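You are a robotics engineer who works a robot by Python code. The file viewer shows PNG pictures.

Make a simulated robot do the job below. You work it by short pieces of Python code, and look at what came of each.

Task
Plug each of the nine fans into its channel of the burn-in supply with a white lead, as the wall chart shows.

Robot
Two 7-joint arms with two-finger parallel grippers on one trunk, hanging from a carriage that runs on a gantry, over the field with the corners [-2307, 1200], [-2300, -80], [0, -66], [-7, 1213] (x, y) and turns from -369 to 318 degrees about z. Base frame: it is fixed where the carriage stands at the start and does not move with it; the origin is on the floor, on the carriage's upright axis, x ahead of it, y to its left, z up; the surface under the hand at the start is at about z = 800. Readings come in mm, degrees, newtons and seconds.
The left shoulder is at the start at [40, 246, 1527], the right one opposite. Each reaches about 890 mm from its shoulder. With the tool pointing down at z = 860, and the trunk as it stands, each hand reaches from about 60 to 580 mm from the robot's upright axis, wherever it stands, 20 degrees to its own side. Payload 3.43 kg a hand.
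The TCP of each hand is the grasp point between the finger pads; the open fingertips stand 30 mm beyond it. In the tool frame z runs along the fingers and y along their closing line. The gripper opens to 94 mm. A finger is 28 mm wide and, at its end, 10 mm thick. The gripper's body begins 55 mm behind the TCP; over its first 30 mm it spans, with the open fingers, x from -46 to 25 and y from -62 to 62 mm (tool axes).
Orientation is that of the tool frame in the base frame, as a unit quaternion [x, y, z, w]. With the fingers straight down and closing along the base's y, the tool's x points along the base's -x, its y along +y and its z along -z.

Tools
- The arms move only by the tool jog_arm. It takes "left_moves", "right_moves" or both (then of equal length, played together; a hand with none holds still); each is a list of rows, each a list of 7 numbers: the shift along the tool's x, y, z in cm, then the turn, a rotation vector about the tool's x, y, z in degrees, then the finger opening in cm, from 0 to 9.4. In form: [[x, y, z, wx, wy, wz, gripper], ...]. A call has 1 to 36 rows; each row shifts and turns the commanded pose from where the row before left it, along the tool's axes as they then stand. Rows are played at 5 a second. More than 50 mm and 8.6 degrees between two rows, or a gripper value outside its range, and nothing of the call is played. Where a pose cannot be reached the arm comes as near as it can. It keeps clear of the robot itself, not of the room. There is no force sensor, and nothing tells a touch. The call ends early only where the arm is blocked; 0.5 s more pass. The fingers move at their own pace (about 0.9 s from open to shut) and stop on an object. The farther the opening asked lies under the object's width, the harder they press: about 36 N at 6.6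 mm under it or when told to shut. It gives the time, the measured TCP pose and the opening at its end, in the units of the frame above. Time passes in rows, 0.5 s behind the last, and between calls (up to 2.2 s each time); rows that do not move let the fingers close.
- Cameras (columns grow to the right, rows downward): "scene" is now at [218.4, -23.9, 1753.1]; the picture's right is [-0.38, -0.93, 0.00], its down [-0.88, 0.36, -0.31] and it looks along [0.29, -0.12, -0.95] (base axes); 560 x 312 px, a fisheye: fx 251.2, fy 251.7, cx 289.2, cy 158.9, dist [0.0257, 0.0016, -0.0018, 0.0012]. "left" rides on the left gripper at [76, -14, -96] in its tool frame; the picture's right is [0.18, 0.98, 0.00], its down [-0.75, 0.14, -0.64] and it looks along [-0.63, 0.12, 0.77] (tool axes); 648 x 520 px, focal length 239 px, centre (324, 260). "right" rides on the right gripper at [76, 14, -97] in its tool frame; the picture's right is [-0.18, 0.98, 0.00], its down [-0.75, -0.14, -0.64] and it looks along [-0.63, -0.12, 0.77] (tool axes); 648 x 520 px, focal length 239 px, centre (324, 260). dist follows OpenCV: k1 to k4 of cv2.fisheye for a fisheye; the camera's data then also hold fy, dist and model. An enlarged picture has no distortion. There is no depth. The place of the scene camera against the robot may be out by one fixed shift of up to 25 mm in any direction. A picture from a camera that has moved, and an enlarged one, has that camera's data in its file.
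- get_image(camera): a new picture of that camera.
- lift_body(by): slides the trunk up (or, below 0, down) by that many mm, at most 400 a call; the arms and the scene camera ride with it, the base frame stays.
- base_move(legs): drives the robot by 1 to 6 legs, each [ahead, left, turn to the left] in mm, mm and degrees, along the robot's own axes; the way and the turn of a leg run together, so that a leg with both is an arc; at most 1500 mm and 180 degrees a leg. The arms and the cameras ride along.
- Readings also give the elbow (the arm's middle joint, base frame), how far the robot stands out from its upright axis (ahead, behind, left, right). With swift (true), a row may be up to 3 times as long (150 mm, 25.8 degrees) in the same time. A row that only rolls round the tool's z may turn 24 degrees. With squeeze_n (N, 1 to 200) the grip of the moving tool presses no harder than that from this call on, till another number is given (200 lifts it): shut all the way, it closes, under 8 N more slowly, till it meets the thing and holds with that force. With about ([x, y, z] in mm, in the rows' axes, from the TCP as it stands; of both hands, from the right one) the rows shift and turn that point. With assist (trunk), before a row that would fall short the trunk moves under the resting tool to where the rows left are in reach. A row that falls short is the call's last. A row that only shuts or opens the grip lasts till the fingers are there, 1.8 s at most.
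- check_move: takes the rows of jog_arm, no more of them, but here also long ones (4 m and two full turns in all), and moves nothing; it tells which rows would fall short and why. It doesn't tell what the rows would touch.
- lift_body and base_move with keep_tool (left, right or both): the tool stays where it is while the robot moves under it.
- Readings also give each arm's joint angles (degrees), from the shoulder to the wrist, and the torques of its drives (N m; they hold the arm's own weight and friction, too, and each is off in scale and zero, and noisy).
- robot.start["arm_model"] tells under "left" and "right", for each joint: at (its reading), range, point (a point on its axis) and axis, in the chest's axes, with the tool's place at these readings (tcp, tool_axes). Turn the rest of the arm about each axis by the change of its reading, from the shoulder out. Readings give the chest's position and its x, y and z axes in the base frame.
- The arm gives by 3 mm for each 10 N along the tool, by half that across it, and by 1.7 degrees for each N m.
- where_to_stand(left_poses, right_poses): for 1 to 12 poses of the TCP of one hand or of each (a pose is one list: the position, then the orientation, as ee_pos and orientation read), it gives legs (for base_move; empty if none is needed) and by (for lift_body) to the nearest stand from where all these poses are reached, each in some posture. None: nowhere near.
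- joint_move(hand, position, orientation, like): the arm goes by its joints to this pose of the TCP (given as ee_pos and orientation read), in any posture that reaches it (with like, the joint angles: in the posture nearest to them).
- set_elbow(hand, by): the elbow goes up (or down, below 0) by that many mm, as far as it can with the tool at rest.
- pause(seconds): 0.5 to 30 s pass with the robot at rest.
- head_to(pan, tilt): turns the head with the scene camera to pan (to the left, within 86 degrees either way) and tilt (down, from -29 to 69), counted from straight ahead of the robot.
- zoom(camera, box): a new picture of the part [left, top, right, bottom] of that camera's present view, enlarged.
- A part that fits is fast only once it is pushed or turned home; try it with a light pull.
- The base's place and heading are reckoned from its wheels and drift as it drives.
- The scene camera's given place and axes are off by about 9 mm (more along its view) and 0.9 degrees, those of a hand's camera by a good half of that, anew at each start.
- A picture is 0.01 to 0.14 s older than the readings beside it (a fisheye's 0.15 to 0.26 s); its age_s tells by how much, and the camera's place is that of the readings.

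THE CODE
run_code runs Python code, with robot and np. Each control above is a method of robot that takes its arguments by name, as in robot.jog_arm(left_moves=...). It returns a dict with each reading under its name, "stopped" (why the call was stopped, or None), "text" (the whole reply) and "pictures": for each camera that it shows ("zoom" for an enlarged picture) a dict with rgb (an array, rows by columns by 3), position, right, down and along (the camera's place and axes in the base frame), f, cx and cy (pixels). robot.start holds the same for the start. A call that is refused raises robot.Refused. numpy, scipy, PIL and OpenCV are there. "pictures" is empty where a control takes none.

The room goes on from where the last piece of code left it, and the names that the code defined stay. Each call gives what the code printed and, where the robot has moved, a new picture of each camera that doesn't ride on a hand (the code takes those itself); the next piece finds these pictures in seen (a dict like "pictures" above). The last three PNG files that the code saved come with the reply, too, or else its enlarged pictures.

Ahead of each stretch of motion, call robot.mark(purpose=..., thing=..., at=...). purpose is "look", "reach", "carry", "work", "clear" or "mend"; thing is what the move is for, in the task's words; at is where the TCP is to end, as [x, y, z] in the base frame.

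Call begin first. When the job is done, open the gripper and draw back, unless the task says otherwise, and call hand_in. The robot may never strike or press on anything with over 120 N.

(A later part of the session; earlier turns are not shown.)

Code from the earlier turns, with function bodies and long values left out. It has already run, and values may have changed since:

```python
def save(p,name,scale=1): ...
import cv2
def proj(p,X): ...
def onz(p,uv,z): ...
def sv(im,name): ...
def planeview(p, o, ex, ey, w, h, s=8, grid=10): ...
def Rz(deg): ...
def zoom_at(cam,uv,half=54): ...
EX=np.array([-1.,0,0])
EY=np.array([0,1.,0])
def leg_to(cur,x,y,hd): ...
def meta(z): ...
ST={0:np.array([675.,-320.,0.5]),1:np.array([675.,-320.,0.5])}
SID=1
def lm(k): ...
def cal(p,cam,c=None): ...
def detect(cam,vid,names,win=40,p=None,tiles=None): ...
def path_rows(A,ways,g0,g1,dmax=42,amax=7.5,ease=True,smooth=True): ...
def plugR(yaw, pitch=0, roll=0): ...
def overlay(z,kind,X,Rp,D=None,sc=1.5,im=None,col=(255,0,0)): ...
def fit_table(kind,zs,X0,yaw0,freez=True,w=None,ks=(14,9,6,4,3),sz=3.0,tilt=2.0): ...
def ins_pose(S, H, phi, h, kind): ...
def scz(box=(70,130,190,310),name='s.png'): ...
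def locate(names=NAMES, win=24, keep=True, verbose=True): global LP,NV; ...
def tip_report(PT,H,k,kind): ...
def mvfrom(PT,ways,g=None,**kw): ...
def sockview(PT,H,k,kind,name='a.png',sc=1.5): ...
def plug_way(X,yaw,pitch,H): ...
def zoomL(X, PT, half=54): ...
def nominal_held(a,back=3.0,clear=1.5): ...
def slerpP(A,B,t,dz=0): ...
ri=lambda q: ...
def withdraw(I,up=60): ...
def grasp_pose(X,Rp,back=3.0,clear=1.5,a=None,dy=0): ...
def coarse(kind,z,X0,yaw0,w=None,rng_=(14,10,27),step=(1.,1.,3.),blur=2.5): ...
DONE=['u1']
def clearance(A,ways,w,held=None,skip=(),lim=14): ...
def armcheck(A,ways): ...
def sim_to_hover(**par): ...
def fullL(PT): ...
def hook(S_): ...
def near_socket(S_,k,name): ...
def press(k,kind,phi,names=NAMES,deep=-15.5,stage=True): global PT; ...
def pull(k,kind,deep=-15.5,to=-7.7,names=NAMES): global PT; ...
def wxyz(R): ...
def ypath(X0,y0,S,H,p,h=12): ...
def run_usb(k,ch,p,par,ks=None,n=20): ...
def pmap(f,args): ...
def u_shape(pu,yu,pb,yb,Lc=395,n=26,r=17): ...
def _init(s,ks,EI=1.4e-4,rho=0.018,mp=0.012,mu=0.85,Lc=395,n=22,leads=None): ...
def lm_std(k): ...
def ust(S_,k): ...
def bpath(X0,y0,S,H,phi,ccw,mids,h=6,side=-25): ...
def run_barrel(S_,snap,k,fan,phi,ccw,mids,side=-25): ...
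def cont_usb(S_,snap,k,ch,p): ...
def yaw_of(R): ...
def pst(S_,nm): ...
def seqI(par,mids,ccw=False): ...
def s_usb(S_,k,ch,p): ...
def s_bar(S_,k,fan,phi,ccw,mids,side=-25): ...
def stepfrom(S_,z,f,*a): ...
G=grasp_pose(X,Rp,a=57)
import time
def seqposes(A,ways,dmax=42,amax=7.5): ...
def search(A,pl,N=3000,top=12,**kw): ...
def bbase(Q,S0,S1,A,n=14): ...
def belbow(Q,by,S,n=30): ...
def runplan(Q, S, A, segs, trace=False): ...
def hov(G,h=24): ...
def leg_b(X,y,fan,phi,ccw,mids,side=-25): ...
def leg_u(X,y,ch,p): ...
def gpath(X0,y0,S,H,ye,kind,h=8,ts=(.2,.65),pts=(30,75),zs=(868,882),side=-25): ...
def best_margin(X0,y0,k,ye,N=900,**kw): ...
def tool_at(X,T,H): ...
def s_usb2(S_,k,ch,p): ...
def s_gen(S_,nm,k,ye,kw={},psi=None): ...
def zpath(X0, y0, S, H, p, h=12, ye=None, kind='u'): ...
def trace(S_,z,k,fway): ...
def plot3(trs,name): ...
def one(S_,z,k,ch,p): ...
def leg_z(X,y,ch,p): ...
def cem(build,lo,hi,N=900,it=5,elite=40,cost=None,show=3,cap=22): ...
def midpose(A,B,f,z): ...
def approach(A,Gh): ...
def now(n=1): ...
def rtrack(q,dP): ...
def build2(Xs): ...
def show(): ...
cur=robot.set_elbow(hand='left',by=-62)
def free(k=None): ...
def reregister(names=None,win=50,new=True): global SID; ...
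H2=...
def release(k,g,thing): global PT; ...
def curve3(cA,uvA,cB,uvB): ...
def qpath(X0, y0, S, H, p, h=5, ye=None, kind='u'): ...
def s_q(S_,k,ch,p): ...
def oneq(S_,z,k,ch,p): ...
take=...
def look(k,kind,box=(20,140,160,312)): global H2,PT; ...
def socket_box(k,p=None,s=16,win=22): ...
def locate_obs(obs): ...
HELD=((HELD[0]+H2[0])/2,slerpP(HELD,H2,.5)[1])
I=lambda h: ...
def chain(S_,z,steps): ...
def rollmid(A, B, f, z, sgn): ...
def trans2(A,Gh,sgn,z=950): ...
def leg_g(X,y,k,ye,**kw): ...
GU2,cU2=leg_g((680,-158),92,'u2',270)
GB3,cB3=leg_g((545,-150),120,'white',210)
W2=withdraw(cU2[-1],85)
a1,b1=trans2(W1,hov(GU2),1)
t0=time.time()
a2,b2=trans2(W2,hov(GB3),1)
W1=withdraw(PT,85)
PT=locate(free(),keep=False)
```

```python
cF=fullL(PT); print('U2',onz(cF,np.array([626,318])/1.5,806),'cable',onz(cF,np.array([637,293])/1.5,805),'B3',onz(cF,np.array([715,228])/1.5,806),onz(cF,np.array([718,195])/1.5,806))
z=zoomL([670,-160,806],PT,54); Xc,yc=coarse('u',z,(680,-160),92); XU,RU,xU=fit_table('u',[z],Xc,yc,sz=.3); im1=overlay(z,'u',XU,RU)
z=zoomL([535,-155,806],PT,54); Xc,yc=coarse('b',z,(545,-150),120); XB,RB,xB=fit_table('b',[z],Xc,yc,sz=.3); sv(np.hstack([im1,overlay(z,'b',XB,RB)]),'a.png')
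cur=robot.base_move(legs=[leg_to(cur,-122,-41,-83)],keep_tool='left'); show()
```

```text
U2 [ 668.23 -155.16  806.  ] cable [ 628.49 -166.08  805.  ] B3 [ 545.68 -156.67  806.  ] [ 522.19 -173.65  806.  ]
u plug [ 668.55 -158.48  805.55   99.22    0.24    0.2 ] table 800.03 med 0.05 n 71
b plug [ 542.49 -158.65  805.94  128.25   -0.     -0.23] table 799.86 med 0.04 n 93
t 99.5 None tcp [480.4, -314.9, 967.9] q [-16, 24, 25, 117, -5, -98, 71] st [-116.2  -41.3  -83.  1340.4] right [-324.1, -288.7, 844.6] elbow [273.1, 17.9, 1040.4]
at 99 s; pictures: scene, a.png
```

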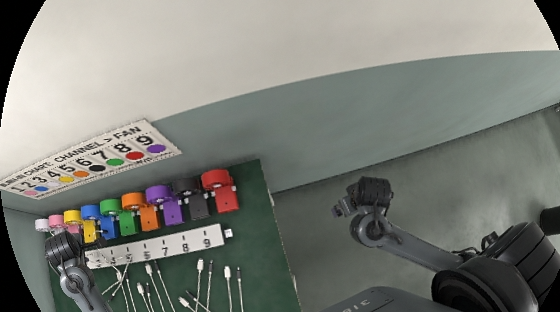

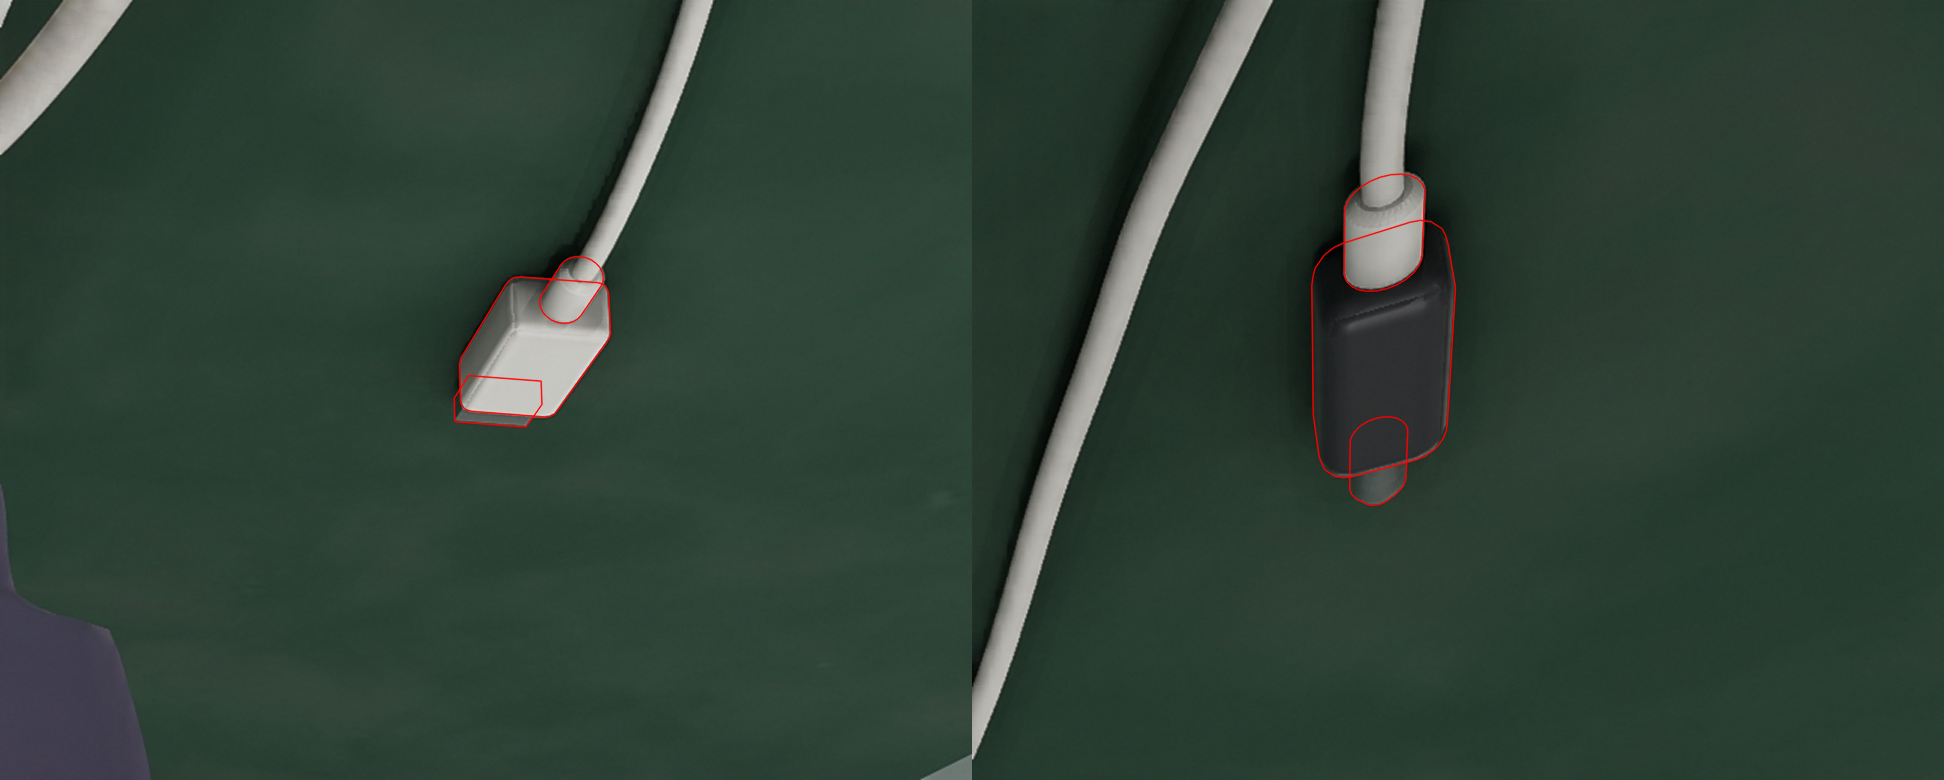

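```python
S_old=ST[SID].copy(); reregister(); PT=locate(free(),keep=False)
def carry_over(X,a,b): return Rz(b[2]-a[2])@(np.asarray(X,float)-[a[0],a[1],0])+[b[0],b[1],0]
XU=carry_over(XU,S_old,ST[SID]); XB=carry_over(XB,S_old,ST[SID]); print(XU,XB)
GU2,cU2=leg_g(XU,99,'u2',270); W2=withdraw(cU2[-1],85); a1,b1=trans2(PT,hov(GU2),1)
print(clearance(PT,a1+b1+[GU2],26),clearance(GU2,cU2[:-1],15,nominal_held(57)))
for yb in (128,116):
    GB3,cB3=leg_g(XB,yb,'white',210); a2,b2=trans2(W2,hov(GB3),1); print(yb,clearance(W2,a2+b2+[GB3],24),clearance(GB3,cB3[:-1],11,nominal_held(57)))
    es=np.arange(30,91,10.); Q_,S_=now(len(es)); m,Q,tr=runplan(Q_,S_,PT,[('e',es),('p',a1+b1+[GU2]),('p',cU2),('p',[W2]+a2+b2+[GB3]),('p',cB3)],True)
    for j in range(len(es)): print('   ',es[j],[int(t[0][j]) for t in tr],[ri(t[1][j]) for t in tr[:4]])
```

```text
['u4', 'yellow'] ST [ 672.63 -316.13    0.34] res [ 0.1 -0.1 -0.1  0.1]
['u4', 'yellow'] ST [ 672.65 -316.16    0.31] res [ 0.1 -0.1 -0.1  0.1]
seen ['u4', 'yellow'] view corr [-0.02 -0.05  0.2  -0.01  0.01 -0.02] max res 0.1
[ 669.32 -156.66  805.55] [ 543.27 -156.71  805.94]
{('finger', 'bench'): (1.5, 0.99)} {('finger', 'bench'): (11.7, 0.0), ('plug', 'bench'): (9.9, 0.0), ('plug', 'strip'): (7.9, 0.99)}
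128 {('finger', 'bench'): (1.5, 0.98), ('body', 'strip'): (2.4, 0.98)} {('finger', 'bench'): (12.0, 0.0), ('body', 'strip'): (11.5, 0.0), ('plug', 'bench'): (10.1, 0.0), ('plug', 'u1'): (-1.8, 0.72), ('finger', 'u1'): (7.3, 0.77), ('plug', 'fan'): (8.4, 0.98)}
    30.0 [99, 15, 6, 5, 8] [[-18, 35, 11, 116, 35, -99, 49], [-35, 68, -13, 87, -9, -69, -37], [-8, 24, 23, 91, 20, -77, 45], [-21, 41, 3, 91, -29, -104, -28]]
    40.0 [99, 15, 8, 5, 9] [[-18, 38, 7, 115, 46, -100, 43], [-36, 66, -10, 87, -3, -69, -45], [-5, 20, 23, 90, 34, -75, 29], [-22, 44, -3, 92, -11, -103, -40]]
    50.0 [99, 14, 10, 5, 9] [[-17, 41, 3, 115, 55, -101, 38], [-37, 63, -7, 87, 4, -69, -53], [-1, 17, 25, 88, 45, -72, 14], [-22, 47, -9, 92, 7, -103, -52]]
    60.0 [99, 12, 11, 3, 9] [[-16, 45, -1, 114, 63, -102, 34], [-38, 60, -5, 87, 10, -69, -61], [4, 13, 29, 87, 53, -68, 1], [-19, 50, -18, 91, 28, -104, -66]]
    70.0 [99, 11, 13, -24, -2] [[-14, 48, -4, 113, 70, -104, 30], [-37, 57, -4, 87, 16, -68, -69], [8, 8, 34, 86, 57, -64, -10], [7, -3, 37, 80, 82, -26, -173]]
    80.0 [99, 7, 13, -2, -2] [[-13, 50, -8, 112, 76, -105, 28], [-37, 54, -2, 86, 22, -68, -78], [13, 4, 40, 86, 59, -59, -19], [7, -3, 37, 80, 82, -26, -173]]
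    90.0 [-1, 5, 13, -1, -2] [[-13, 51, -9, 112, 78, -106, 27], [-36, 53, -2, 86, 23, -67, -80], [15, 3, 42, 86, 59, -57, -22], [7, -3, 37, 80, 82, -26, -173]]
116 {('finger', 'bench'): (1.5, 0.99), ('body', 'strip'): (10.3, 0.99)} {('finger', 'bench'): (12.0, 0.0), ('plug', 'bench'): (10.1, 0.0), ('plug', 'u1'): (-2.5, 0.7), ('finger', 'u1'): (7.6, 0.77), ('plug', 'fan'): (8.4, 0.98)}
    30.0 [99, 15, 6, 14, 12] [[-18, 35, 11, 116, 35, -99, 49], [-35, 68, -13, 87, -9, -69, -37], [-8, 24, 23, 91, 20, -77, 45], [-27, 49, -3, 96, -30, -97, -24]]
    40.0 [99, 15, 8, 15, 13] [[-18, 38, 7, 115, 46, -100, 43], [-36, 66, -10, 87, -3, -69, -45], [-5, 20, 23, 90, 34, -75, 29], [-28, 51, -7, 98, -12, -97, -37]]
    50.0 [99, 14, 10, 14, 13] [[-17, 41, 3, 115, 55, -101, 38], [-37, 63, -7, 87, 4, -69, -53], [-1, 17, 25, 88, 45, -72, 14], [-28, 53, -13, 98, 6, -97, -49]]
    60.0 [99, 12, 11, 3, 12] [[-16, 45, -1, 114, 63, -102, 34], [-38, 60, -5, 87, 10, -69, -61], [4, 13, 29, 87, 53, -68, 1], [-25, 56, -22, 97, 27, -97, -64]]
    70.0 [99, 11, 13, -22, -47] [[-14, 48, -4, 113, 70, -104, 30], [-37, 57, -4, 87, 16, -68, -69], [8, 8, 34, 86, 57, -64, -10], [-6, 0, 26, 88, 78, -34, -171]]
    80.0 [99, 7, 13, -1, -47] [[-13, 50, -8, 112, 76, -105, 28], [-37, 54, -2, 86, 22, -68, -78], [13, 4, 40, 86, 59, -59, -19], [-6, 0, 26, 88, 78, -34, -171]]
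    90.0 [-1, 5, 13, -1, -47] [[-13, 51, -9, 112, 78, -106, 27], [-36, 53, -2, 86, 23, -67, -80], [15, 3, 42, 86, 59, -57, -22], [-6, 0, 26, 88, 78, -34, -171]]
at 99 s; pictures: 657_zoom.png, 658_zoom.png, 659_zoom.png
```

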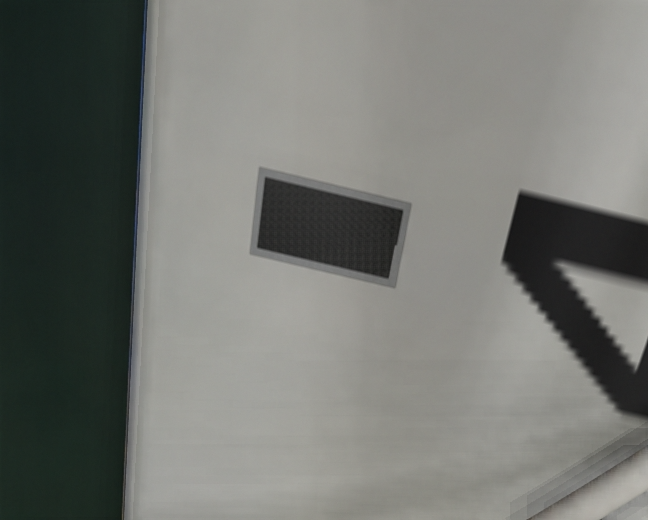

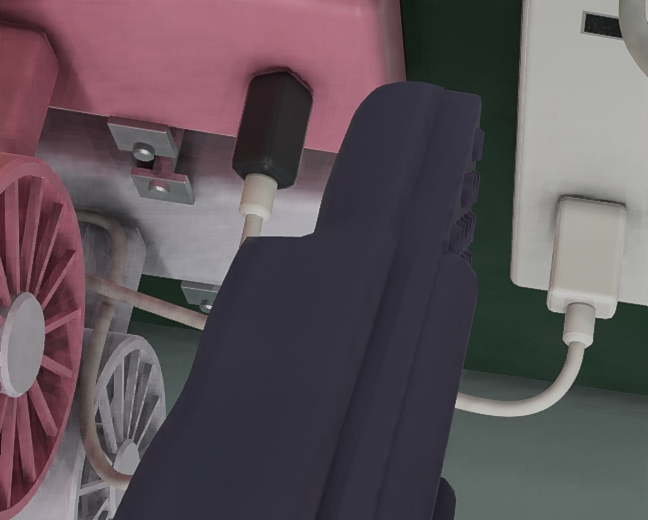

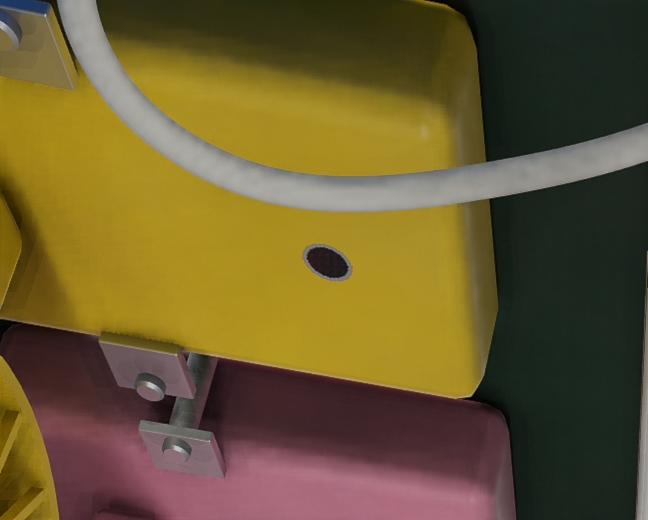

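```python
cur=robot.set_elbow(hand='left',by=47); show(); PT=locate(free(),keep=False)
a1,b1=trans2(PT,hov(GU2,24),1); print(armcheck(PT,a1+b1),len(path_rows(PT,a1+b1,0,0)[0]))
def hover_fit(kind,X,yaw,name='a.png',**kw):
    global PT
    PT=locate(free(),keep=False); z=zoomL(np.asarray(X)-plugR(yaw)[:,0]*10,PT,54); Xc,yc=coarse(kind,z,X,yaw,w=cur['left_grip_width'])
    r=fit_table(kind,[z],Xc,yc,w=cur['left_grip_width'],**{'sz':.3,**kw}); sv(overlay(z,kind,r[0],r[1]),name); save(LP,'l0.png',1.5); return r
if mvfrom(PT,a1+b1): X,Rp,x=hover_fit('u',XU,99)
```

```text
t 101.1 None tcp [480.1, -314.7, 967.6] q [-17, 39, 6, 115, 49, -100, 41] st [-116.3  -41.1  -83.  1340.9] right [-324.3, -288.5, 844.4] elbow [337.2, 21.1, 1082.1]
seen ['u4', 'yellow'] view corr [-0.19 -0.13  0.37 -0.01 -0.02 -0.  ] max res 0.1
margin 15 step 4 end [-44, 65, 1, 92, -3, -71, -48] 25
t 106.6 stop None read [633.4, -161.6, 853.3] grip 25.8 q [-44, 65, 1, 92, -2, -71, -49] chest 1340.6
seen ['u2', 'white'] view corr [ 0.31  0.18  0.23  0.02 -0.02 -0.05] max res 0.2
u plug [ 669.55 -156.28  805.18   98.68    0.37    0.04] table 799.66 med 0.01 n 169
at 107 s; pictures: scene, a.png, l0.png
```

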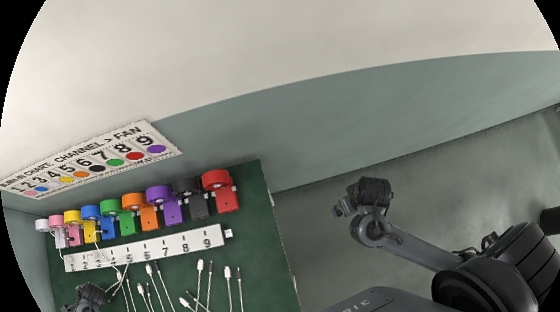

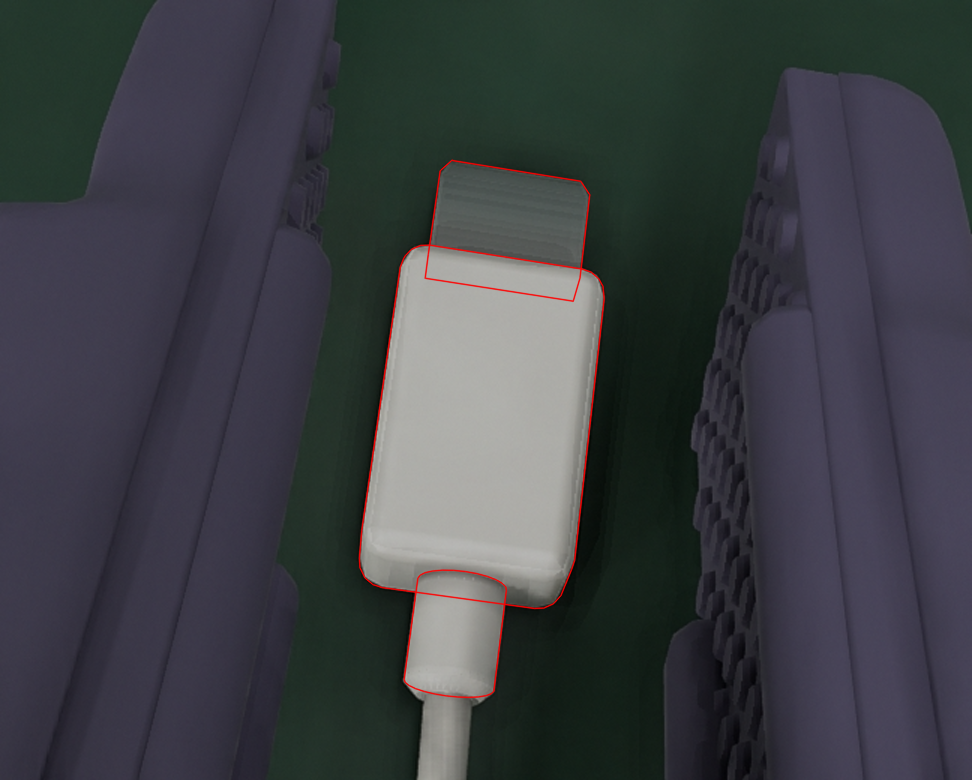

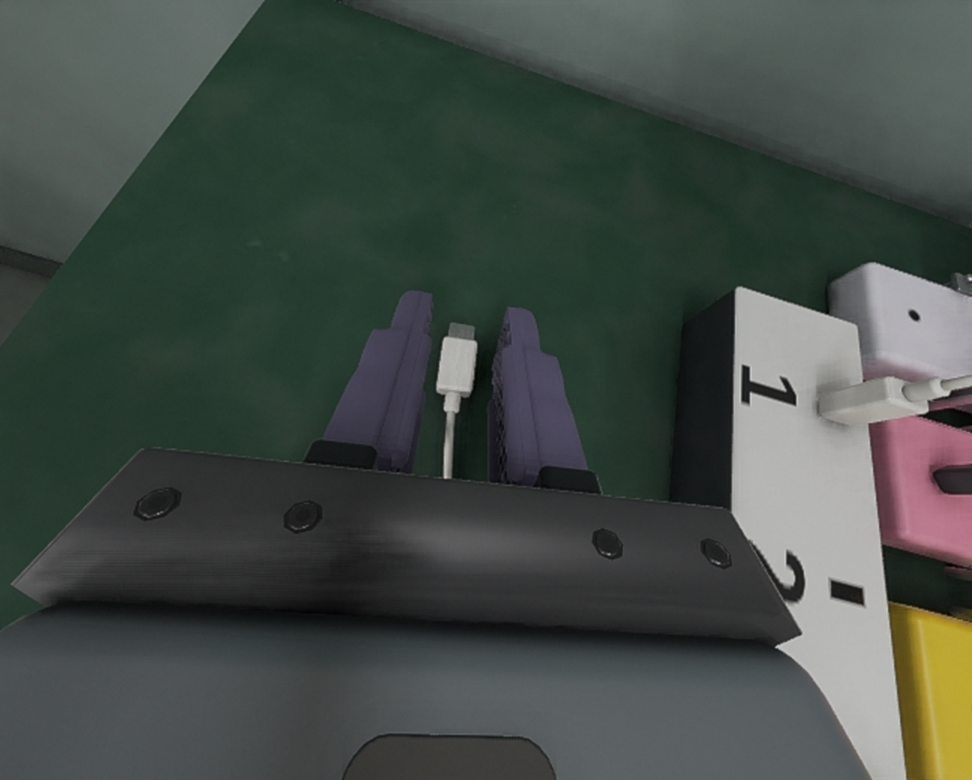

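```python
robot.mark(purpose='reach',thing='flat plug of the second white lead',at=grasp_pose(X,Rp,a=57)[0].round(1).tolist())
take('u',X,plugR(x[3])); Xh=PT[0]+PT[1]@HELD[0]
for ts,pts in (((.2,.65),(30,75)),((.2,.65),(45,85)),((.1,.5),(45,85)),((.3,.7),(55,90)),((.1,.4),(30,75)),((.15,.6),(60,90))):
    w=gpath(Xh,x[3],lm('u2'),HELD,270+ST[SID][2],'u',h=5,ts=ts,pts=pts,side=-8); print(ts,pts,armcheck(PT,w),clearance(PT,w,15,HELD),len(path_rows(PT,w,0,0)[0]))
```

```text
t 107.3 stop None read [631.8, -162.9, 828.9] grip 25.8 q [-38, 64, -8, 88, 1, -69, -48] chest 1340.6
t 108.7 grip 14.7 None
seen [] view corr [0. 0. 0. 0. 0. 0.] max res 0.0
off [-0.42 -0.68  0.21]
held shift(d,w,u) [ 0.15 -0.34  0.36] turn [-0.37  1.31 -0.43] sd [0.11 0.03 0.19 0.65 0.26 0.32] med 0.02 n 85 X [-0.72  0.02 43.65] tilt 58.3
(0.2, 0.65) (30, 75) margin 13 step 11 end [-3, 19, 25, 92, 43, -77, 17] {('finger', 'bench'): (12.5, 0.0), ('plug', 'bench'): (10.6, 0.0), ('plug', 'strip'): (4.9, 0.99)} 27
(0.2, 0.65) (45, 85) margin 13 step 11 end [-3, 19, 25, 92, 42, -77, 17] {('finger', 'bench'): (12.6, 0.0), ('plug', 'bench'): (10.6, 0.0), ('plug', 'strip'): (4.9, 0.99)} 28
(0.1, 0.5) (45, 85) margin 10 step 11 end [-5, 20, 25, 93, 36, -78, 25] {('finger', 'bench'): (12.4, 0.0), ('plug', 'bench'): (10.5, 0.0), ('plug', 'strip'): (4.9, 0.99)} 30
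(0.3, 0.7) (55, 90) margin 11 step 11 end [0, 17, 26, 91, 49, -76, 9] {('finger', 'bench'): (12.7, 0.0), ('plug', 'bench'): (10.8, 0.0), ('plug', 'strip'): (4.9, 0.99)} 28
(0.1, 0.4) (30, 75) margin 8 step 11 end [-3, 19, 25, 92, 40, -78, 20] {('finger', 'bench'): (12.2, 0.0), ('plug', 'bench'): (10.3, 0.0), ('plug', 'strip'): (4.9, 0.99)} 29
(0.15, 0.6) (60, 90) margin 7 step 11 end [-4, 20, 25, 92, 36, -78, 25] {('finger', 'bench'): (12.7, 0.0), ('plug', 'bench'): (10.7, 0.0), ('plug', 'strip'): (4.9, 0.99)} 30
at 109 s; pictures: scene, a.png
```

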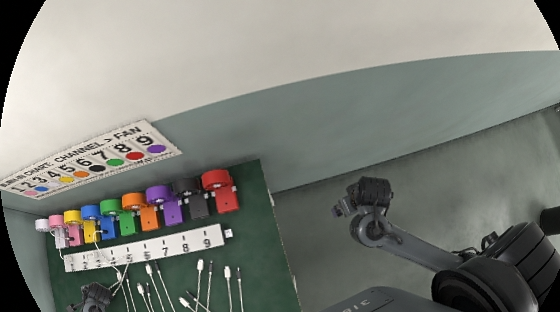

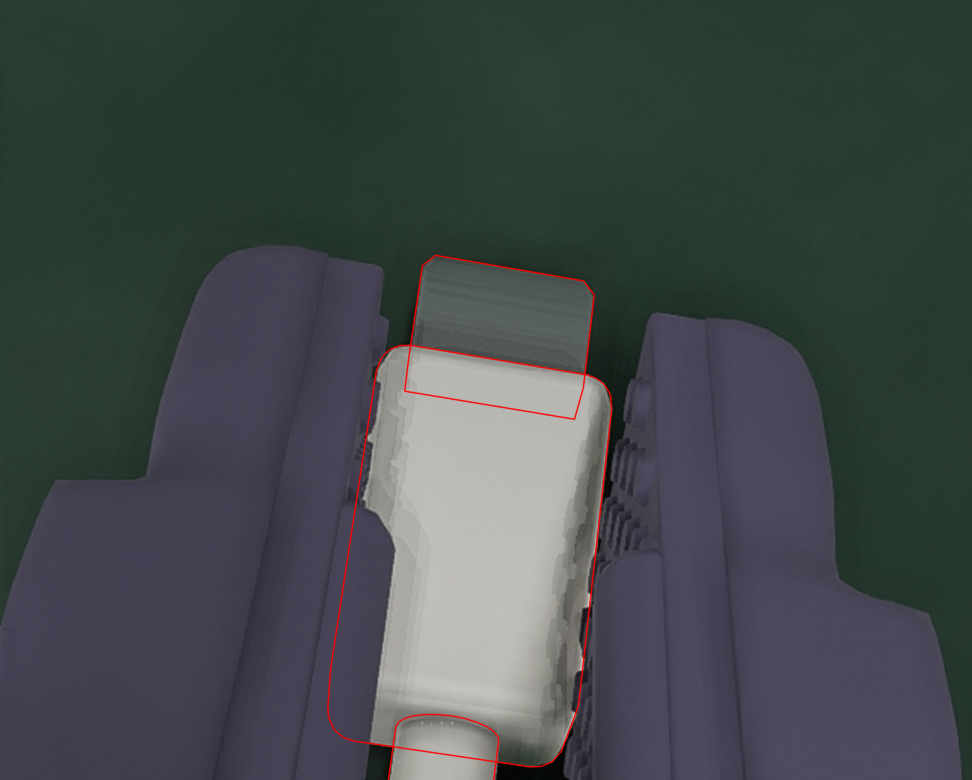

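```python
PT=G; Xh=PT[0]+PT[1]@HELD[0]; w=gpath(Xh,x[3],lm('u2'),HELD,270+ST[SID][2],'u',h=6,side=-8)
robot.mark(purpose='carry',thing='flat plug of the second lead to channel 2',at=w[-1][0].round(1).tolist())
if mvfrom(PT,w): look('u2','u',(40,200,160,312))
```

```text
t 114.7 stop None read [580.3, -315.3, 891.9] grip 14.7 q [-2, 19, 25, 92, 42, -77, 18] chest 1340.6
seen ['yellow'] view corr [ 0.09  0.62  0.45  0.04 -0.02  0.01] max res 0.1
held shift(d,w,u) [ 0.05 -0.14  0.16] turn [-0.1  -0.47 -0.86] sd [0.17 0.05 0.28 0.87 0.29 0.43] med 0.1 n 83 X [-0.55  0.15 43.61] tilt 57.8
tip - socket [1.24 0.38 6.33] axis [-0.  -0.3] yaw of width 0.1
tip - socket [1.01 0.65 6.27] axis [-0.5  0.6] yaw of width 0.2
at 115 s; pictures: scene, a.png, l0.png, s.png
```

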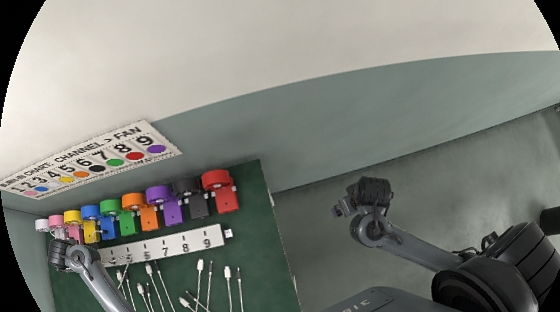

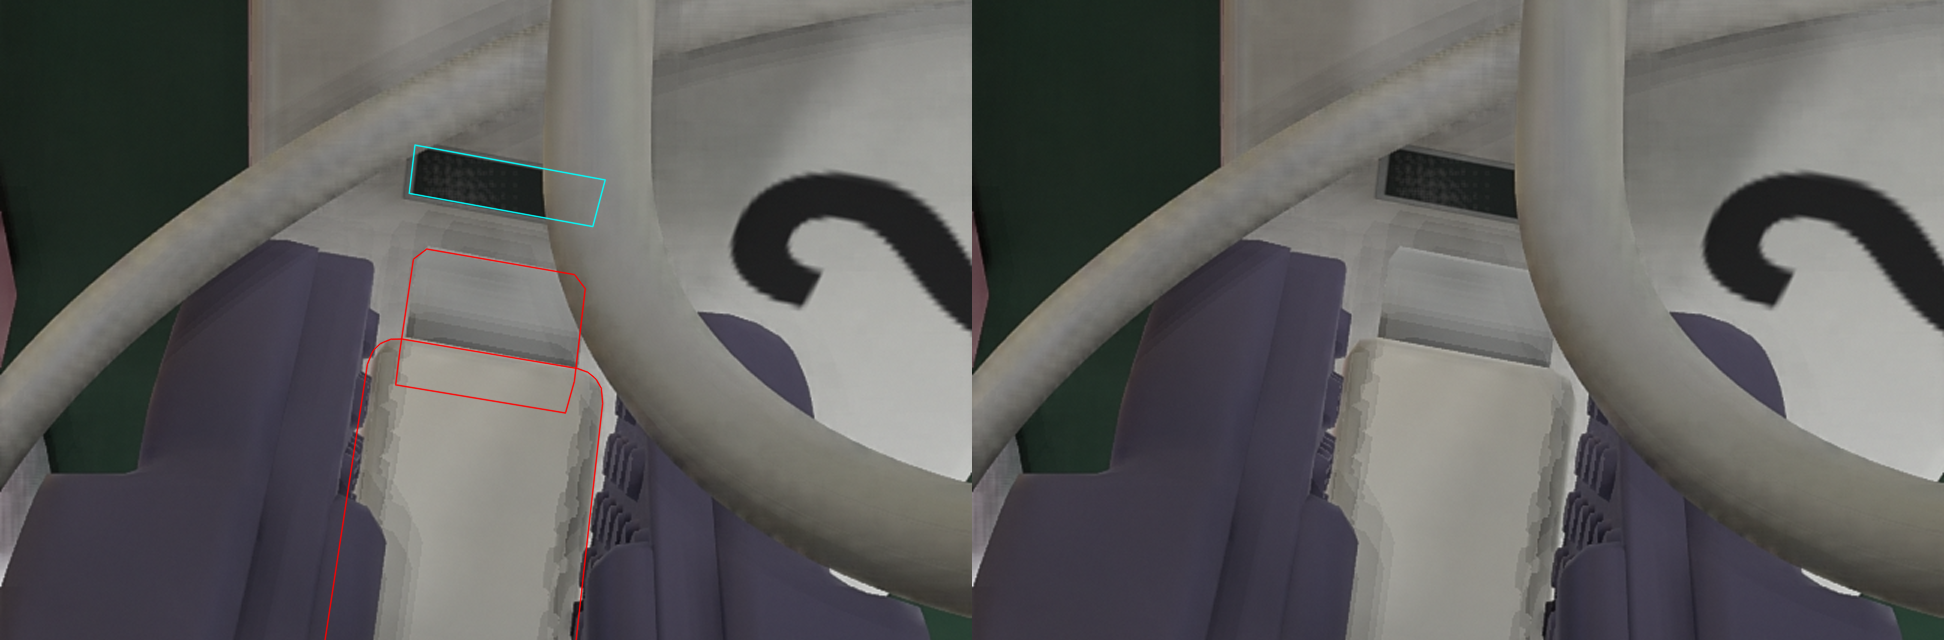

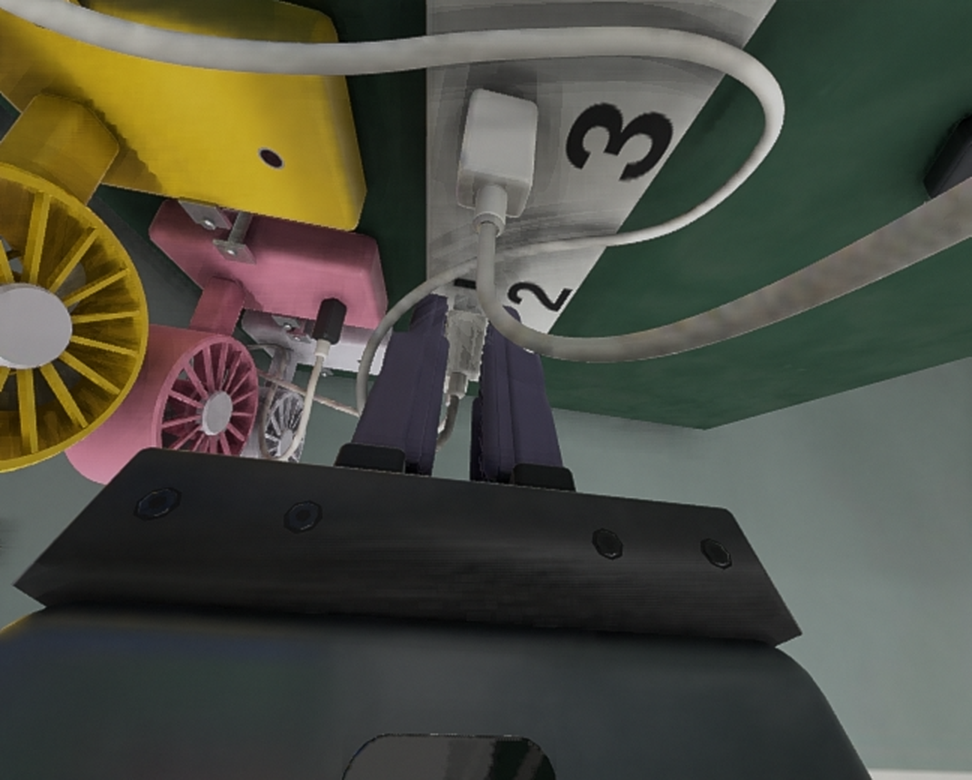

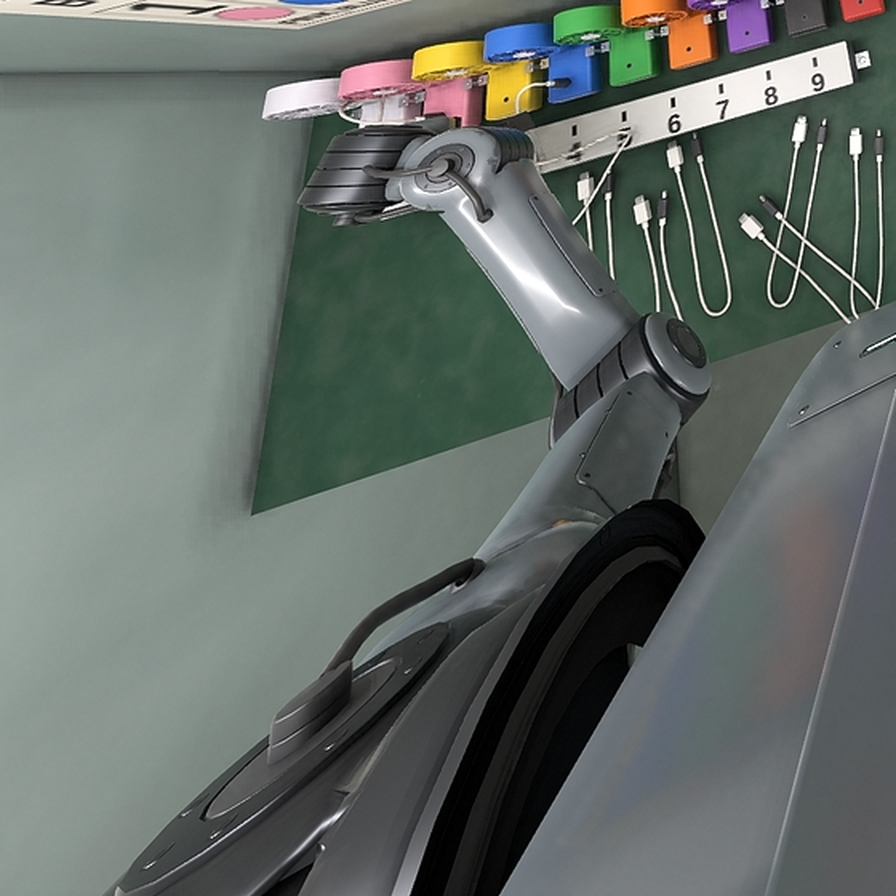

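```python
def socket_end(k,end=-1,s=16,win=24):
    X=lm(k); z=zoom_at('left',proj(cal(LP,'left'),X)); zc=cal(z,'left'); im=planeview(zc,X,EX,EY,win,win,s=s,grid=0)
    g=cv2.GaussianBlur(im.astype(np.float32).max(2),(0,0),1.5); lo=np.percentile(g[g>0],1); th=lo+(np.median(g)-lo)*.45
    n,lab,stt,cen=cv2.connectedComponentsWithStats(((g<th)&(g>0)).astype(np.uint8)); m=lab==1+np.argmax(stt[1:,4])
    cols=m.sum(0); rows=m.sum(1); cx=np.nonzero(cols>.5*cols.max())[0]; cy=np.nonzero(rows>.5*rows.max())[0]
    c0=(cx[0]+cx[-1]+1)/2/s-win/2; sg=np.sign(EY[1])*end; c1=(cy[0] if sg<0 else cy[-1]+1)/s-win/2-sg*6.66
    print(k,'width',(cx[-1]-cx[0]+1)/s,'centre',round(c0,2),round(c1,2)); return (meta(z),proj(zc,X+EX*c0+EY*c1)),im
o2,i2=socket_end('u2'); g=detect('left','x',['yellow'],win=24,p=LP); obs={k:(o[0],o[1]) for k,o in g.items()}; obs['u2']=o2
Pb=locate_obs(obs); tip_report(Pb,HELD,'u2','u'); tip_report(Pb,H2,'u2','u'); print((Pb[0]-w[-1][0]).round(2)); sv(i2,'b.png')
z=zoomL(lm('u3')+[0,0,14],Pb,70); Ru=np.c_[[0,0,-1.],[0,-1,0],[-1,0,0]]; Ru=Rz(ST[SID][2])@Ru; sv(overlay(z,'u',lm('u3'),Ru),'a.png')
```

```text
u2 width 5.75 centre 1.25 -0.21
used ['yellow', 'u2'] view corr [ 0.    0.48  0.63  0.03 -0.02  0.03] max res 0.1
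tip - socket [1.38 0.29 6.13] axis [-0.  -0.3] yaw of width 0.1
tip - socket [1.14 0.56 6.08] axis [-0.5  0.6] yaw of width 0.2
[1.39 0.45 0.14]
at 115 s; pictures: b.png, a.png
```

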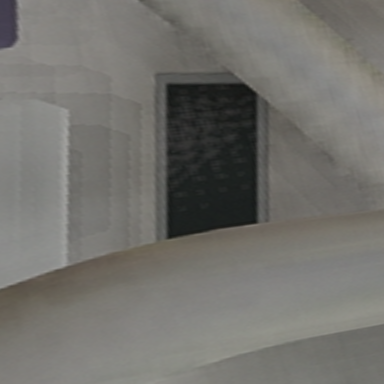

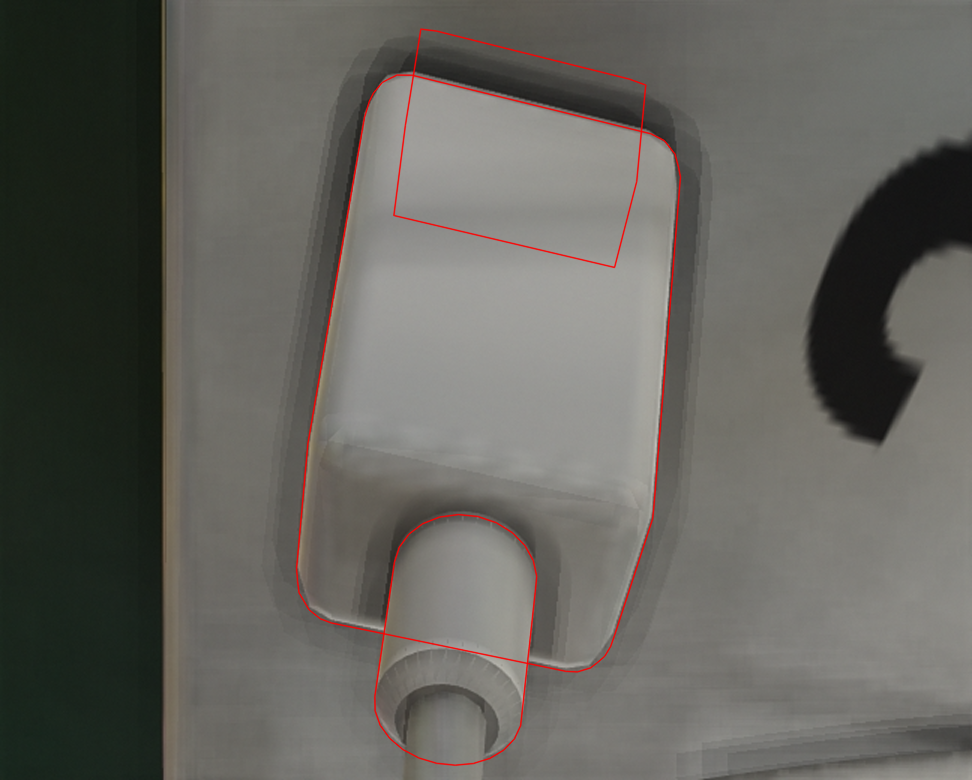

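```python
def press(k,kind,phi,deep=-15.5,stage=True,loc=None):
    global PT
    loc=loc or (lambda:locate(free(k),keep=False))
    I=lambda h:ins_pose(lm(k),HELD,phi,h,kind)
    robot.mark(purpose='work',thing='press the %s plug home in %s'%('flat' if kind=='u' else 'round','channel '+k[1] if kind=='u' else 'the %s fan'%k),at=I(-9.2)[0].round(1).tolist())
    if stage:
        mvfrom(PT,[I(1.2),I(-6)],dmax=4,ease=False,smooth=False)
        P2=loc(); e=tip_report(P2,HELD,k,kind)
        if e[2]>-2.0: print('NOT ENTERED'); PT=P2; sockview(PT,HELD,k,kind); return False
        mvfrom(I(-6),[I(deep)],dmax=4,ease=False)
    else: mvfrom(PT,[I(1.2),I(deep)],dmax=4.5,ease=False,smooth=False)
    print(cur['left_joint torques']); PT=loc(); e=tip_report(PT,HELD,k,kind); sockview(PT,HELD,k,kind); return e
PT=Pb; HELD=((HELD[0]+H2[0])/2,slerpP(HELD,H2,.3)[1]); e=press('u2','u',0)
```

```text
t 115.8 stop None read [578.5, -316.8, 883.2] grip 14.7 q [-2, 18, 25, 91, 42, -76, 18] chest 1340.7
seen ['yellow'] view corr [ 0.62  0.27  0.53  0.03 -0.04 -0.01] max res 0.1
tip - socket [ 0.02 -0.45 -2.45] axis [0.1 0. ] yaw of width 0.3
t 116.6 stop None read [578.4, -316.4, 876.5] grip 14.7 q [-2, 18, 25, 90, 42, -74, 18] chest 1340.7
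[6.66, 6.6, 2.8, 2.52, -0.93, 0.43, -0.12]
seen ['yellow'] view corr [ 0.2   0.46  0.37  0.03 -0.02  0.01] max res 0.0
tip - socket [ 0.5  -0.48 -9.53] axis [0.3 0.1] yaw of width 0.3
at 117 s; pictures: scene, a.png
```

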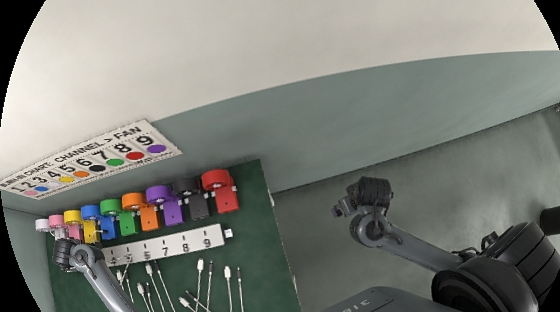

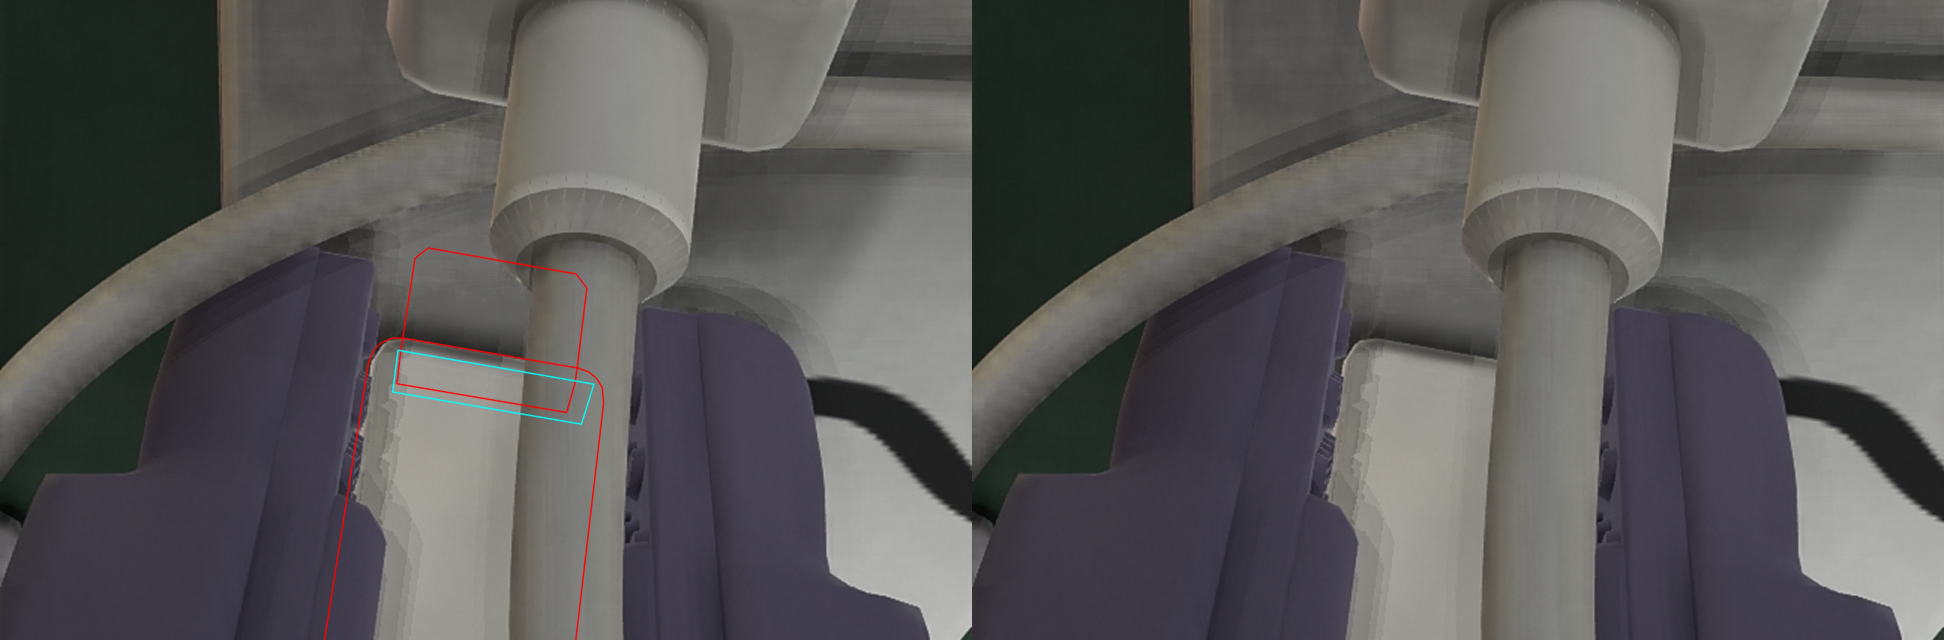

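```python
e=pull('u2','u'); z=sockview(PT,HELD,'u2','u')
```

```text
t 117.3 stop None read [578.7, -316.3, 876.8] grip 14.7 torq [10.83, 10.93, 4.7, 6.78, -0.01, 0.98, -0.19]
seen ['yellow'] view corr [ 0.05  1.11  0.58  0.06 -0.02  0.03] max res 0.1
tip - socket [ 0.22 -0.36 -9.26] axis [-0.1  0.2] yaw of width 0.2
at 117 s; pictures: scene, a.png
```

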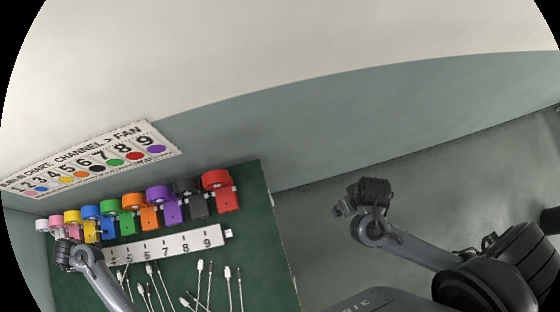

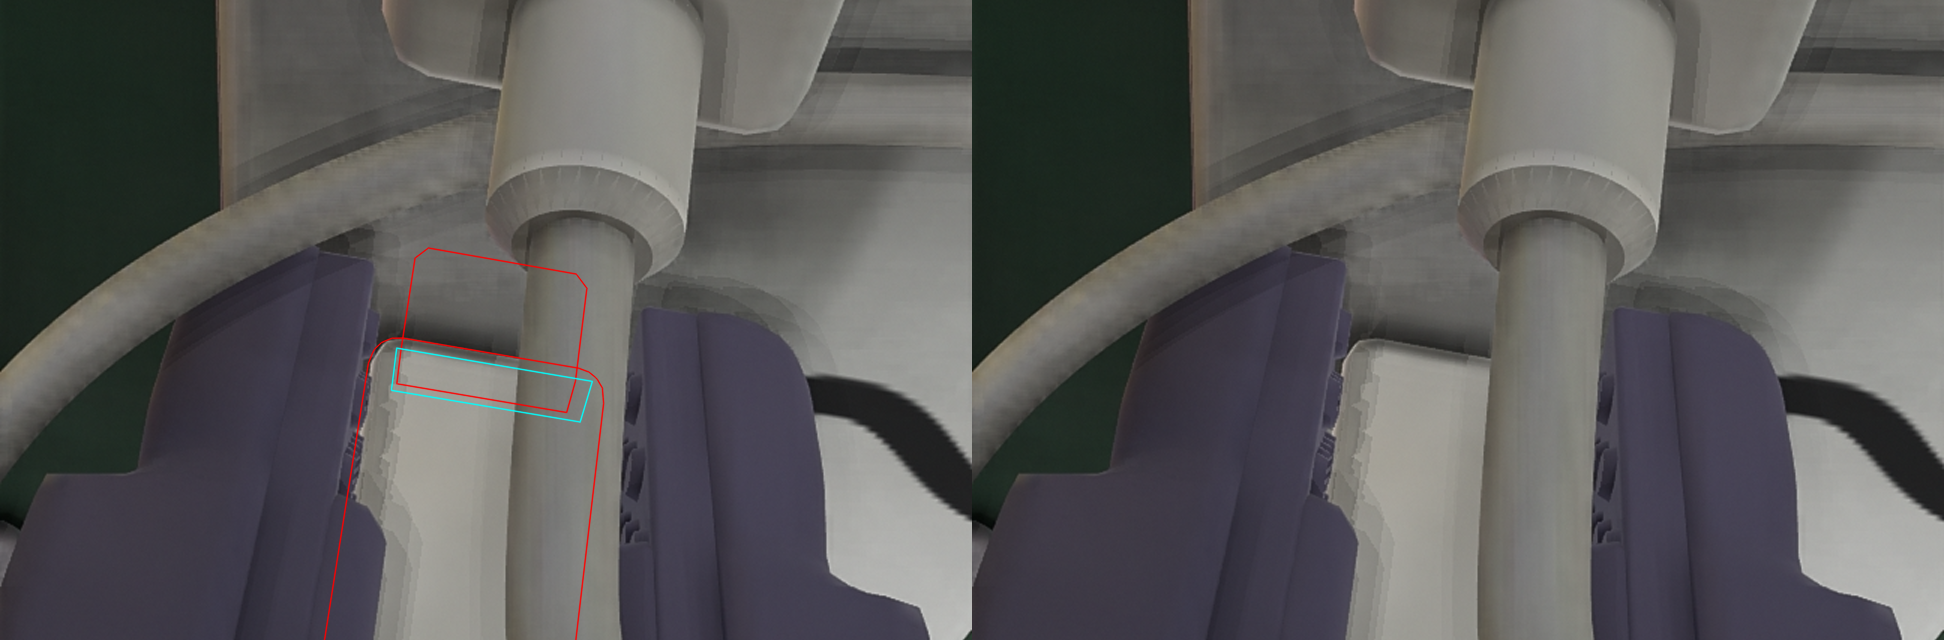

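```python
def wpath(X0,y0,S,H,phi,mids,h=6,ccw=True):
    ye=270-phi+ST[SID][2]-(0 if ccw else 360); E=np.r_[S[:2],S[2]+9.36+h]
    return [plug_way(np.asarray(X0)+[0,0,24],y0+(ye-y0)*.03,6,H)]+[plug_way(p,y0+(ye-y0)*t,pt,H) for p,t,pt in mids]+[plug_way(E,ye,90,H)]
Hn=nominal_held(57); W2=withdraw(PT,85); DONE.append('u2')
for yb in (120,114):
  GB3=grasp_pose(XB,plugR(yb),a=57); a2,b2=trans2(W2,hov(GB3),1,z=965); print(yb,clearance(PT,[W2]+a2+b2+[GB3],24,skip=('u2',)))
  for phi in (60,75,90):
    for mi,mW in enumerate(([((620,-190,868),.2,30),((720,-262,888),.65,72),((744,-360,866),.97,90)],[((620,-190,868),.35,45),((720,-262,888),.8,85),((744,-360,866),.97,90)])):
        c=wpath(XB,yb,lm('white'),Hn,phi,mW); Q_,S_=now(); m,Q,tr=runplan(Q_,S_,PT,[('p',[W2]+a2+b2+[GB3]),('p',c+[ins_pose(lm('white'),Hn,phi,-12,'b')])],True)
        print('  ',phi,mi,[(int(t[0][0]),ri(t[1][0])) for t in tr],{k:v for k,v in clearance(GB3,c,11,Hn).items() if v[1]>0})
DONE.remove('u2')
```

```text
120 {('finger', 'bench'): (1.5, 0.99), ('body', 'strip'): (6.8, 0.99)}
   60 0 [(5, [-26, 50, -9, 96, -1, -99, -46]), (13, [39, 31, 81, 38, 10, -57, -72])] {('plug', 'fan'): (6.4, 0.98)}
   60 1 [(5, [-26, 50, -9, 96, -1, -99, -46]), (11, [40, 31, 82, 38, 12, -56, -75])] {('plug', 'fan'): (6.4, 0.98)}
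   75 0 [(5, [-26, 50, -9, 96, -1, -99, -46]), (1, [40, 44, 82, 16, 4, -56, -81])] {('plug', 'fan'): (6.4, 0.98)}
   75 1 [(5, [-26, 50, -9, 96, -1, -99, -46]), (0, [41, 44, 82, 15, 6, -56, -83])] {('plug', 'fan'): (6.4, 0.98)}
   90 0 [(5, [-26, 50, -9, 96, -1, -99, -46]), (-91, [37, 42, 82, 25, 0, -70, -89])] {('plug', 'fan'): (6.4, 0.98)}
   90 1 [(5, [-26, 50, -9, 96, -1, -99, -46]), (-35, [37, 40, 82, 28, 0, -71, -89])] {('plug', 'fan'): (6.4, 0.98)}
114 {('finger', 'bench'): (1.5, 0.99), ('body', 'strip'): (12.4, 0.99)}
   60 0 [(15, [-29, 54, -11, 99, -2, -96, -43]), (14, [39, 31, 81, 38, 10, -57, -71])] {('plug', 'fan'): (6.4, 0.98)}
   60 1 [(15, [-29, 54, -11, 99, -2, -96, -43]), (10, [40, 31, 82, 38, 12, -57, -74])] {('plug', 'fan'): (6.4, 0.98)}
   75 0 [(15, [-29, 54, -11, 99, -2, -96, -43]), (2, [40, 44, 82, 16, 4, -56, -80])] {('plug', 'fan'): (6.4, 0.98)}
   75 1 [(15, [-29, 54, -11, 99, -2, -96, -43]), (0, [41, 44, 82, 16, 5, -56, -82])] {('plug', 'fan'): (6.4, 0.98)}
   90 0 [(15, [-29, 54, -11, 99, -2, -96, -43]), (-20, [42, 56, 79, 1, -1, -56, -88])] {('plug', 'fan'): (6.4, 0.98)}
   90 1 [(15, [-29, 54, -11, 99, -2, -96, -43]), (-46, [65, 79, 96, 1, 29, -38, -80])] {('plug', 'fan'): (6.4, 0.98)}
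at 117 s; pictures: none, as the robot has not moved
```

```python
release('u2',2.5,'channel 2, let go of the flat plug and draw back')
W2=withdraw(PT,85); GB3=grasp_pose(XB,plugR(115),a=57); a2,b2=trans2(W2,hov(GB3,30),1,z=965)
ok=mvfrom(PT,[W2]+a2); PT=locate(free(),keep=False); save(LP,'l0.png',1.6); scz((60,200,180,312))
```

```text
t 118.2 grip 24.7 None
seen ['yellow'] view corr [-0.53 -0.   -0.32 -0.01  0.03  0.01] max res 0.1
t 122.0 stop None read [526.9, -226.9, 953.8] grip 24.7 q [-36, 47, 14, 115, 20, -99, -21] chest 1340.6
seen [] view corr [0. 0. 0. 0. 0. 0.] max res 0.0
at 122 s; pictures: scene, l0.png, s.png
```

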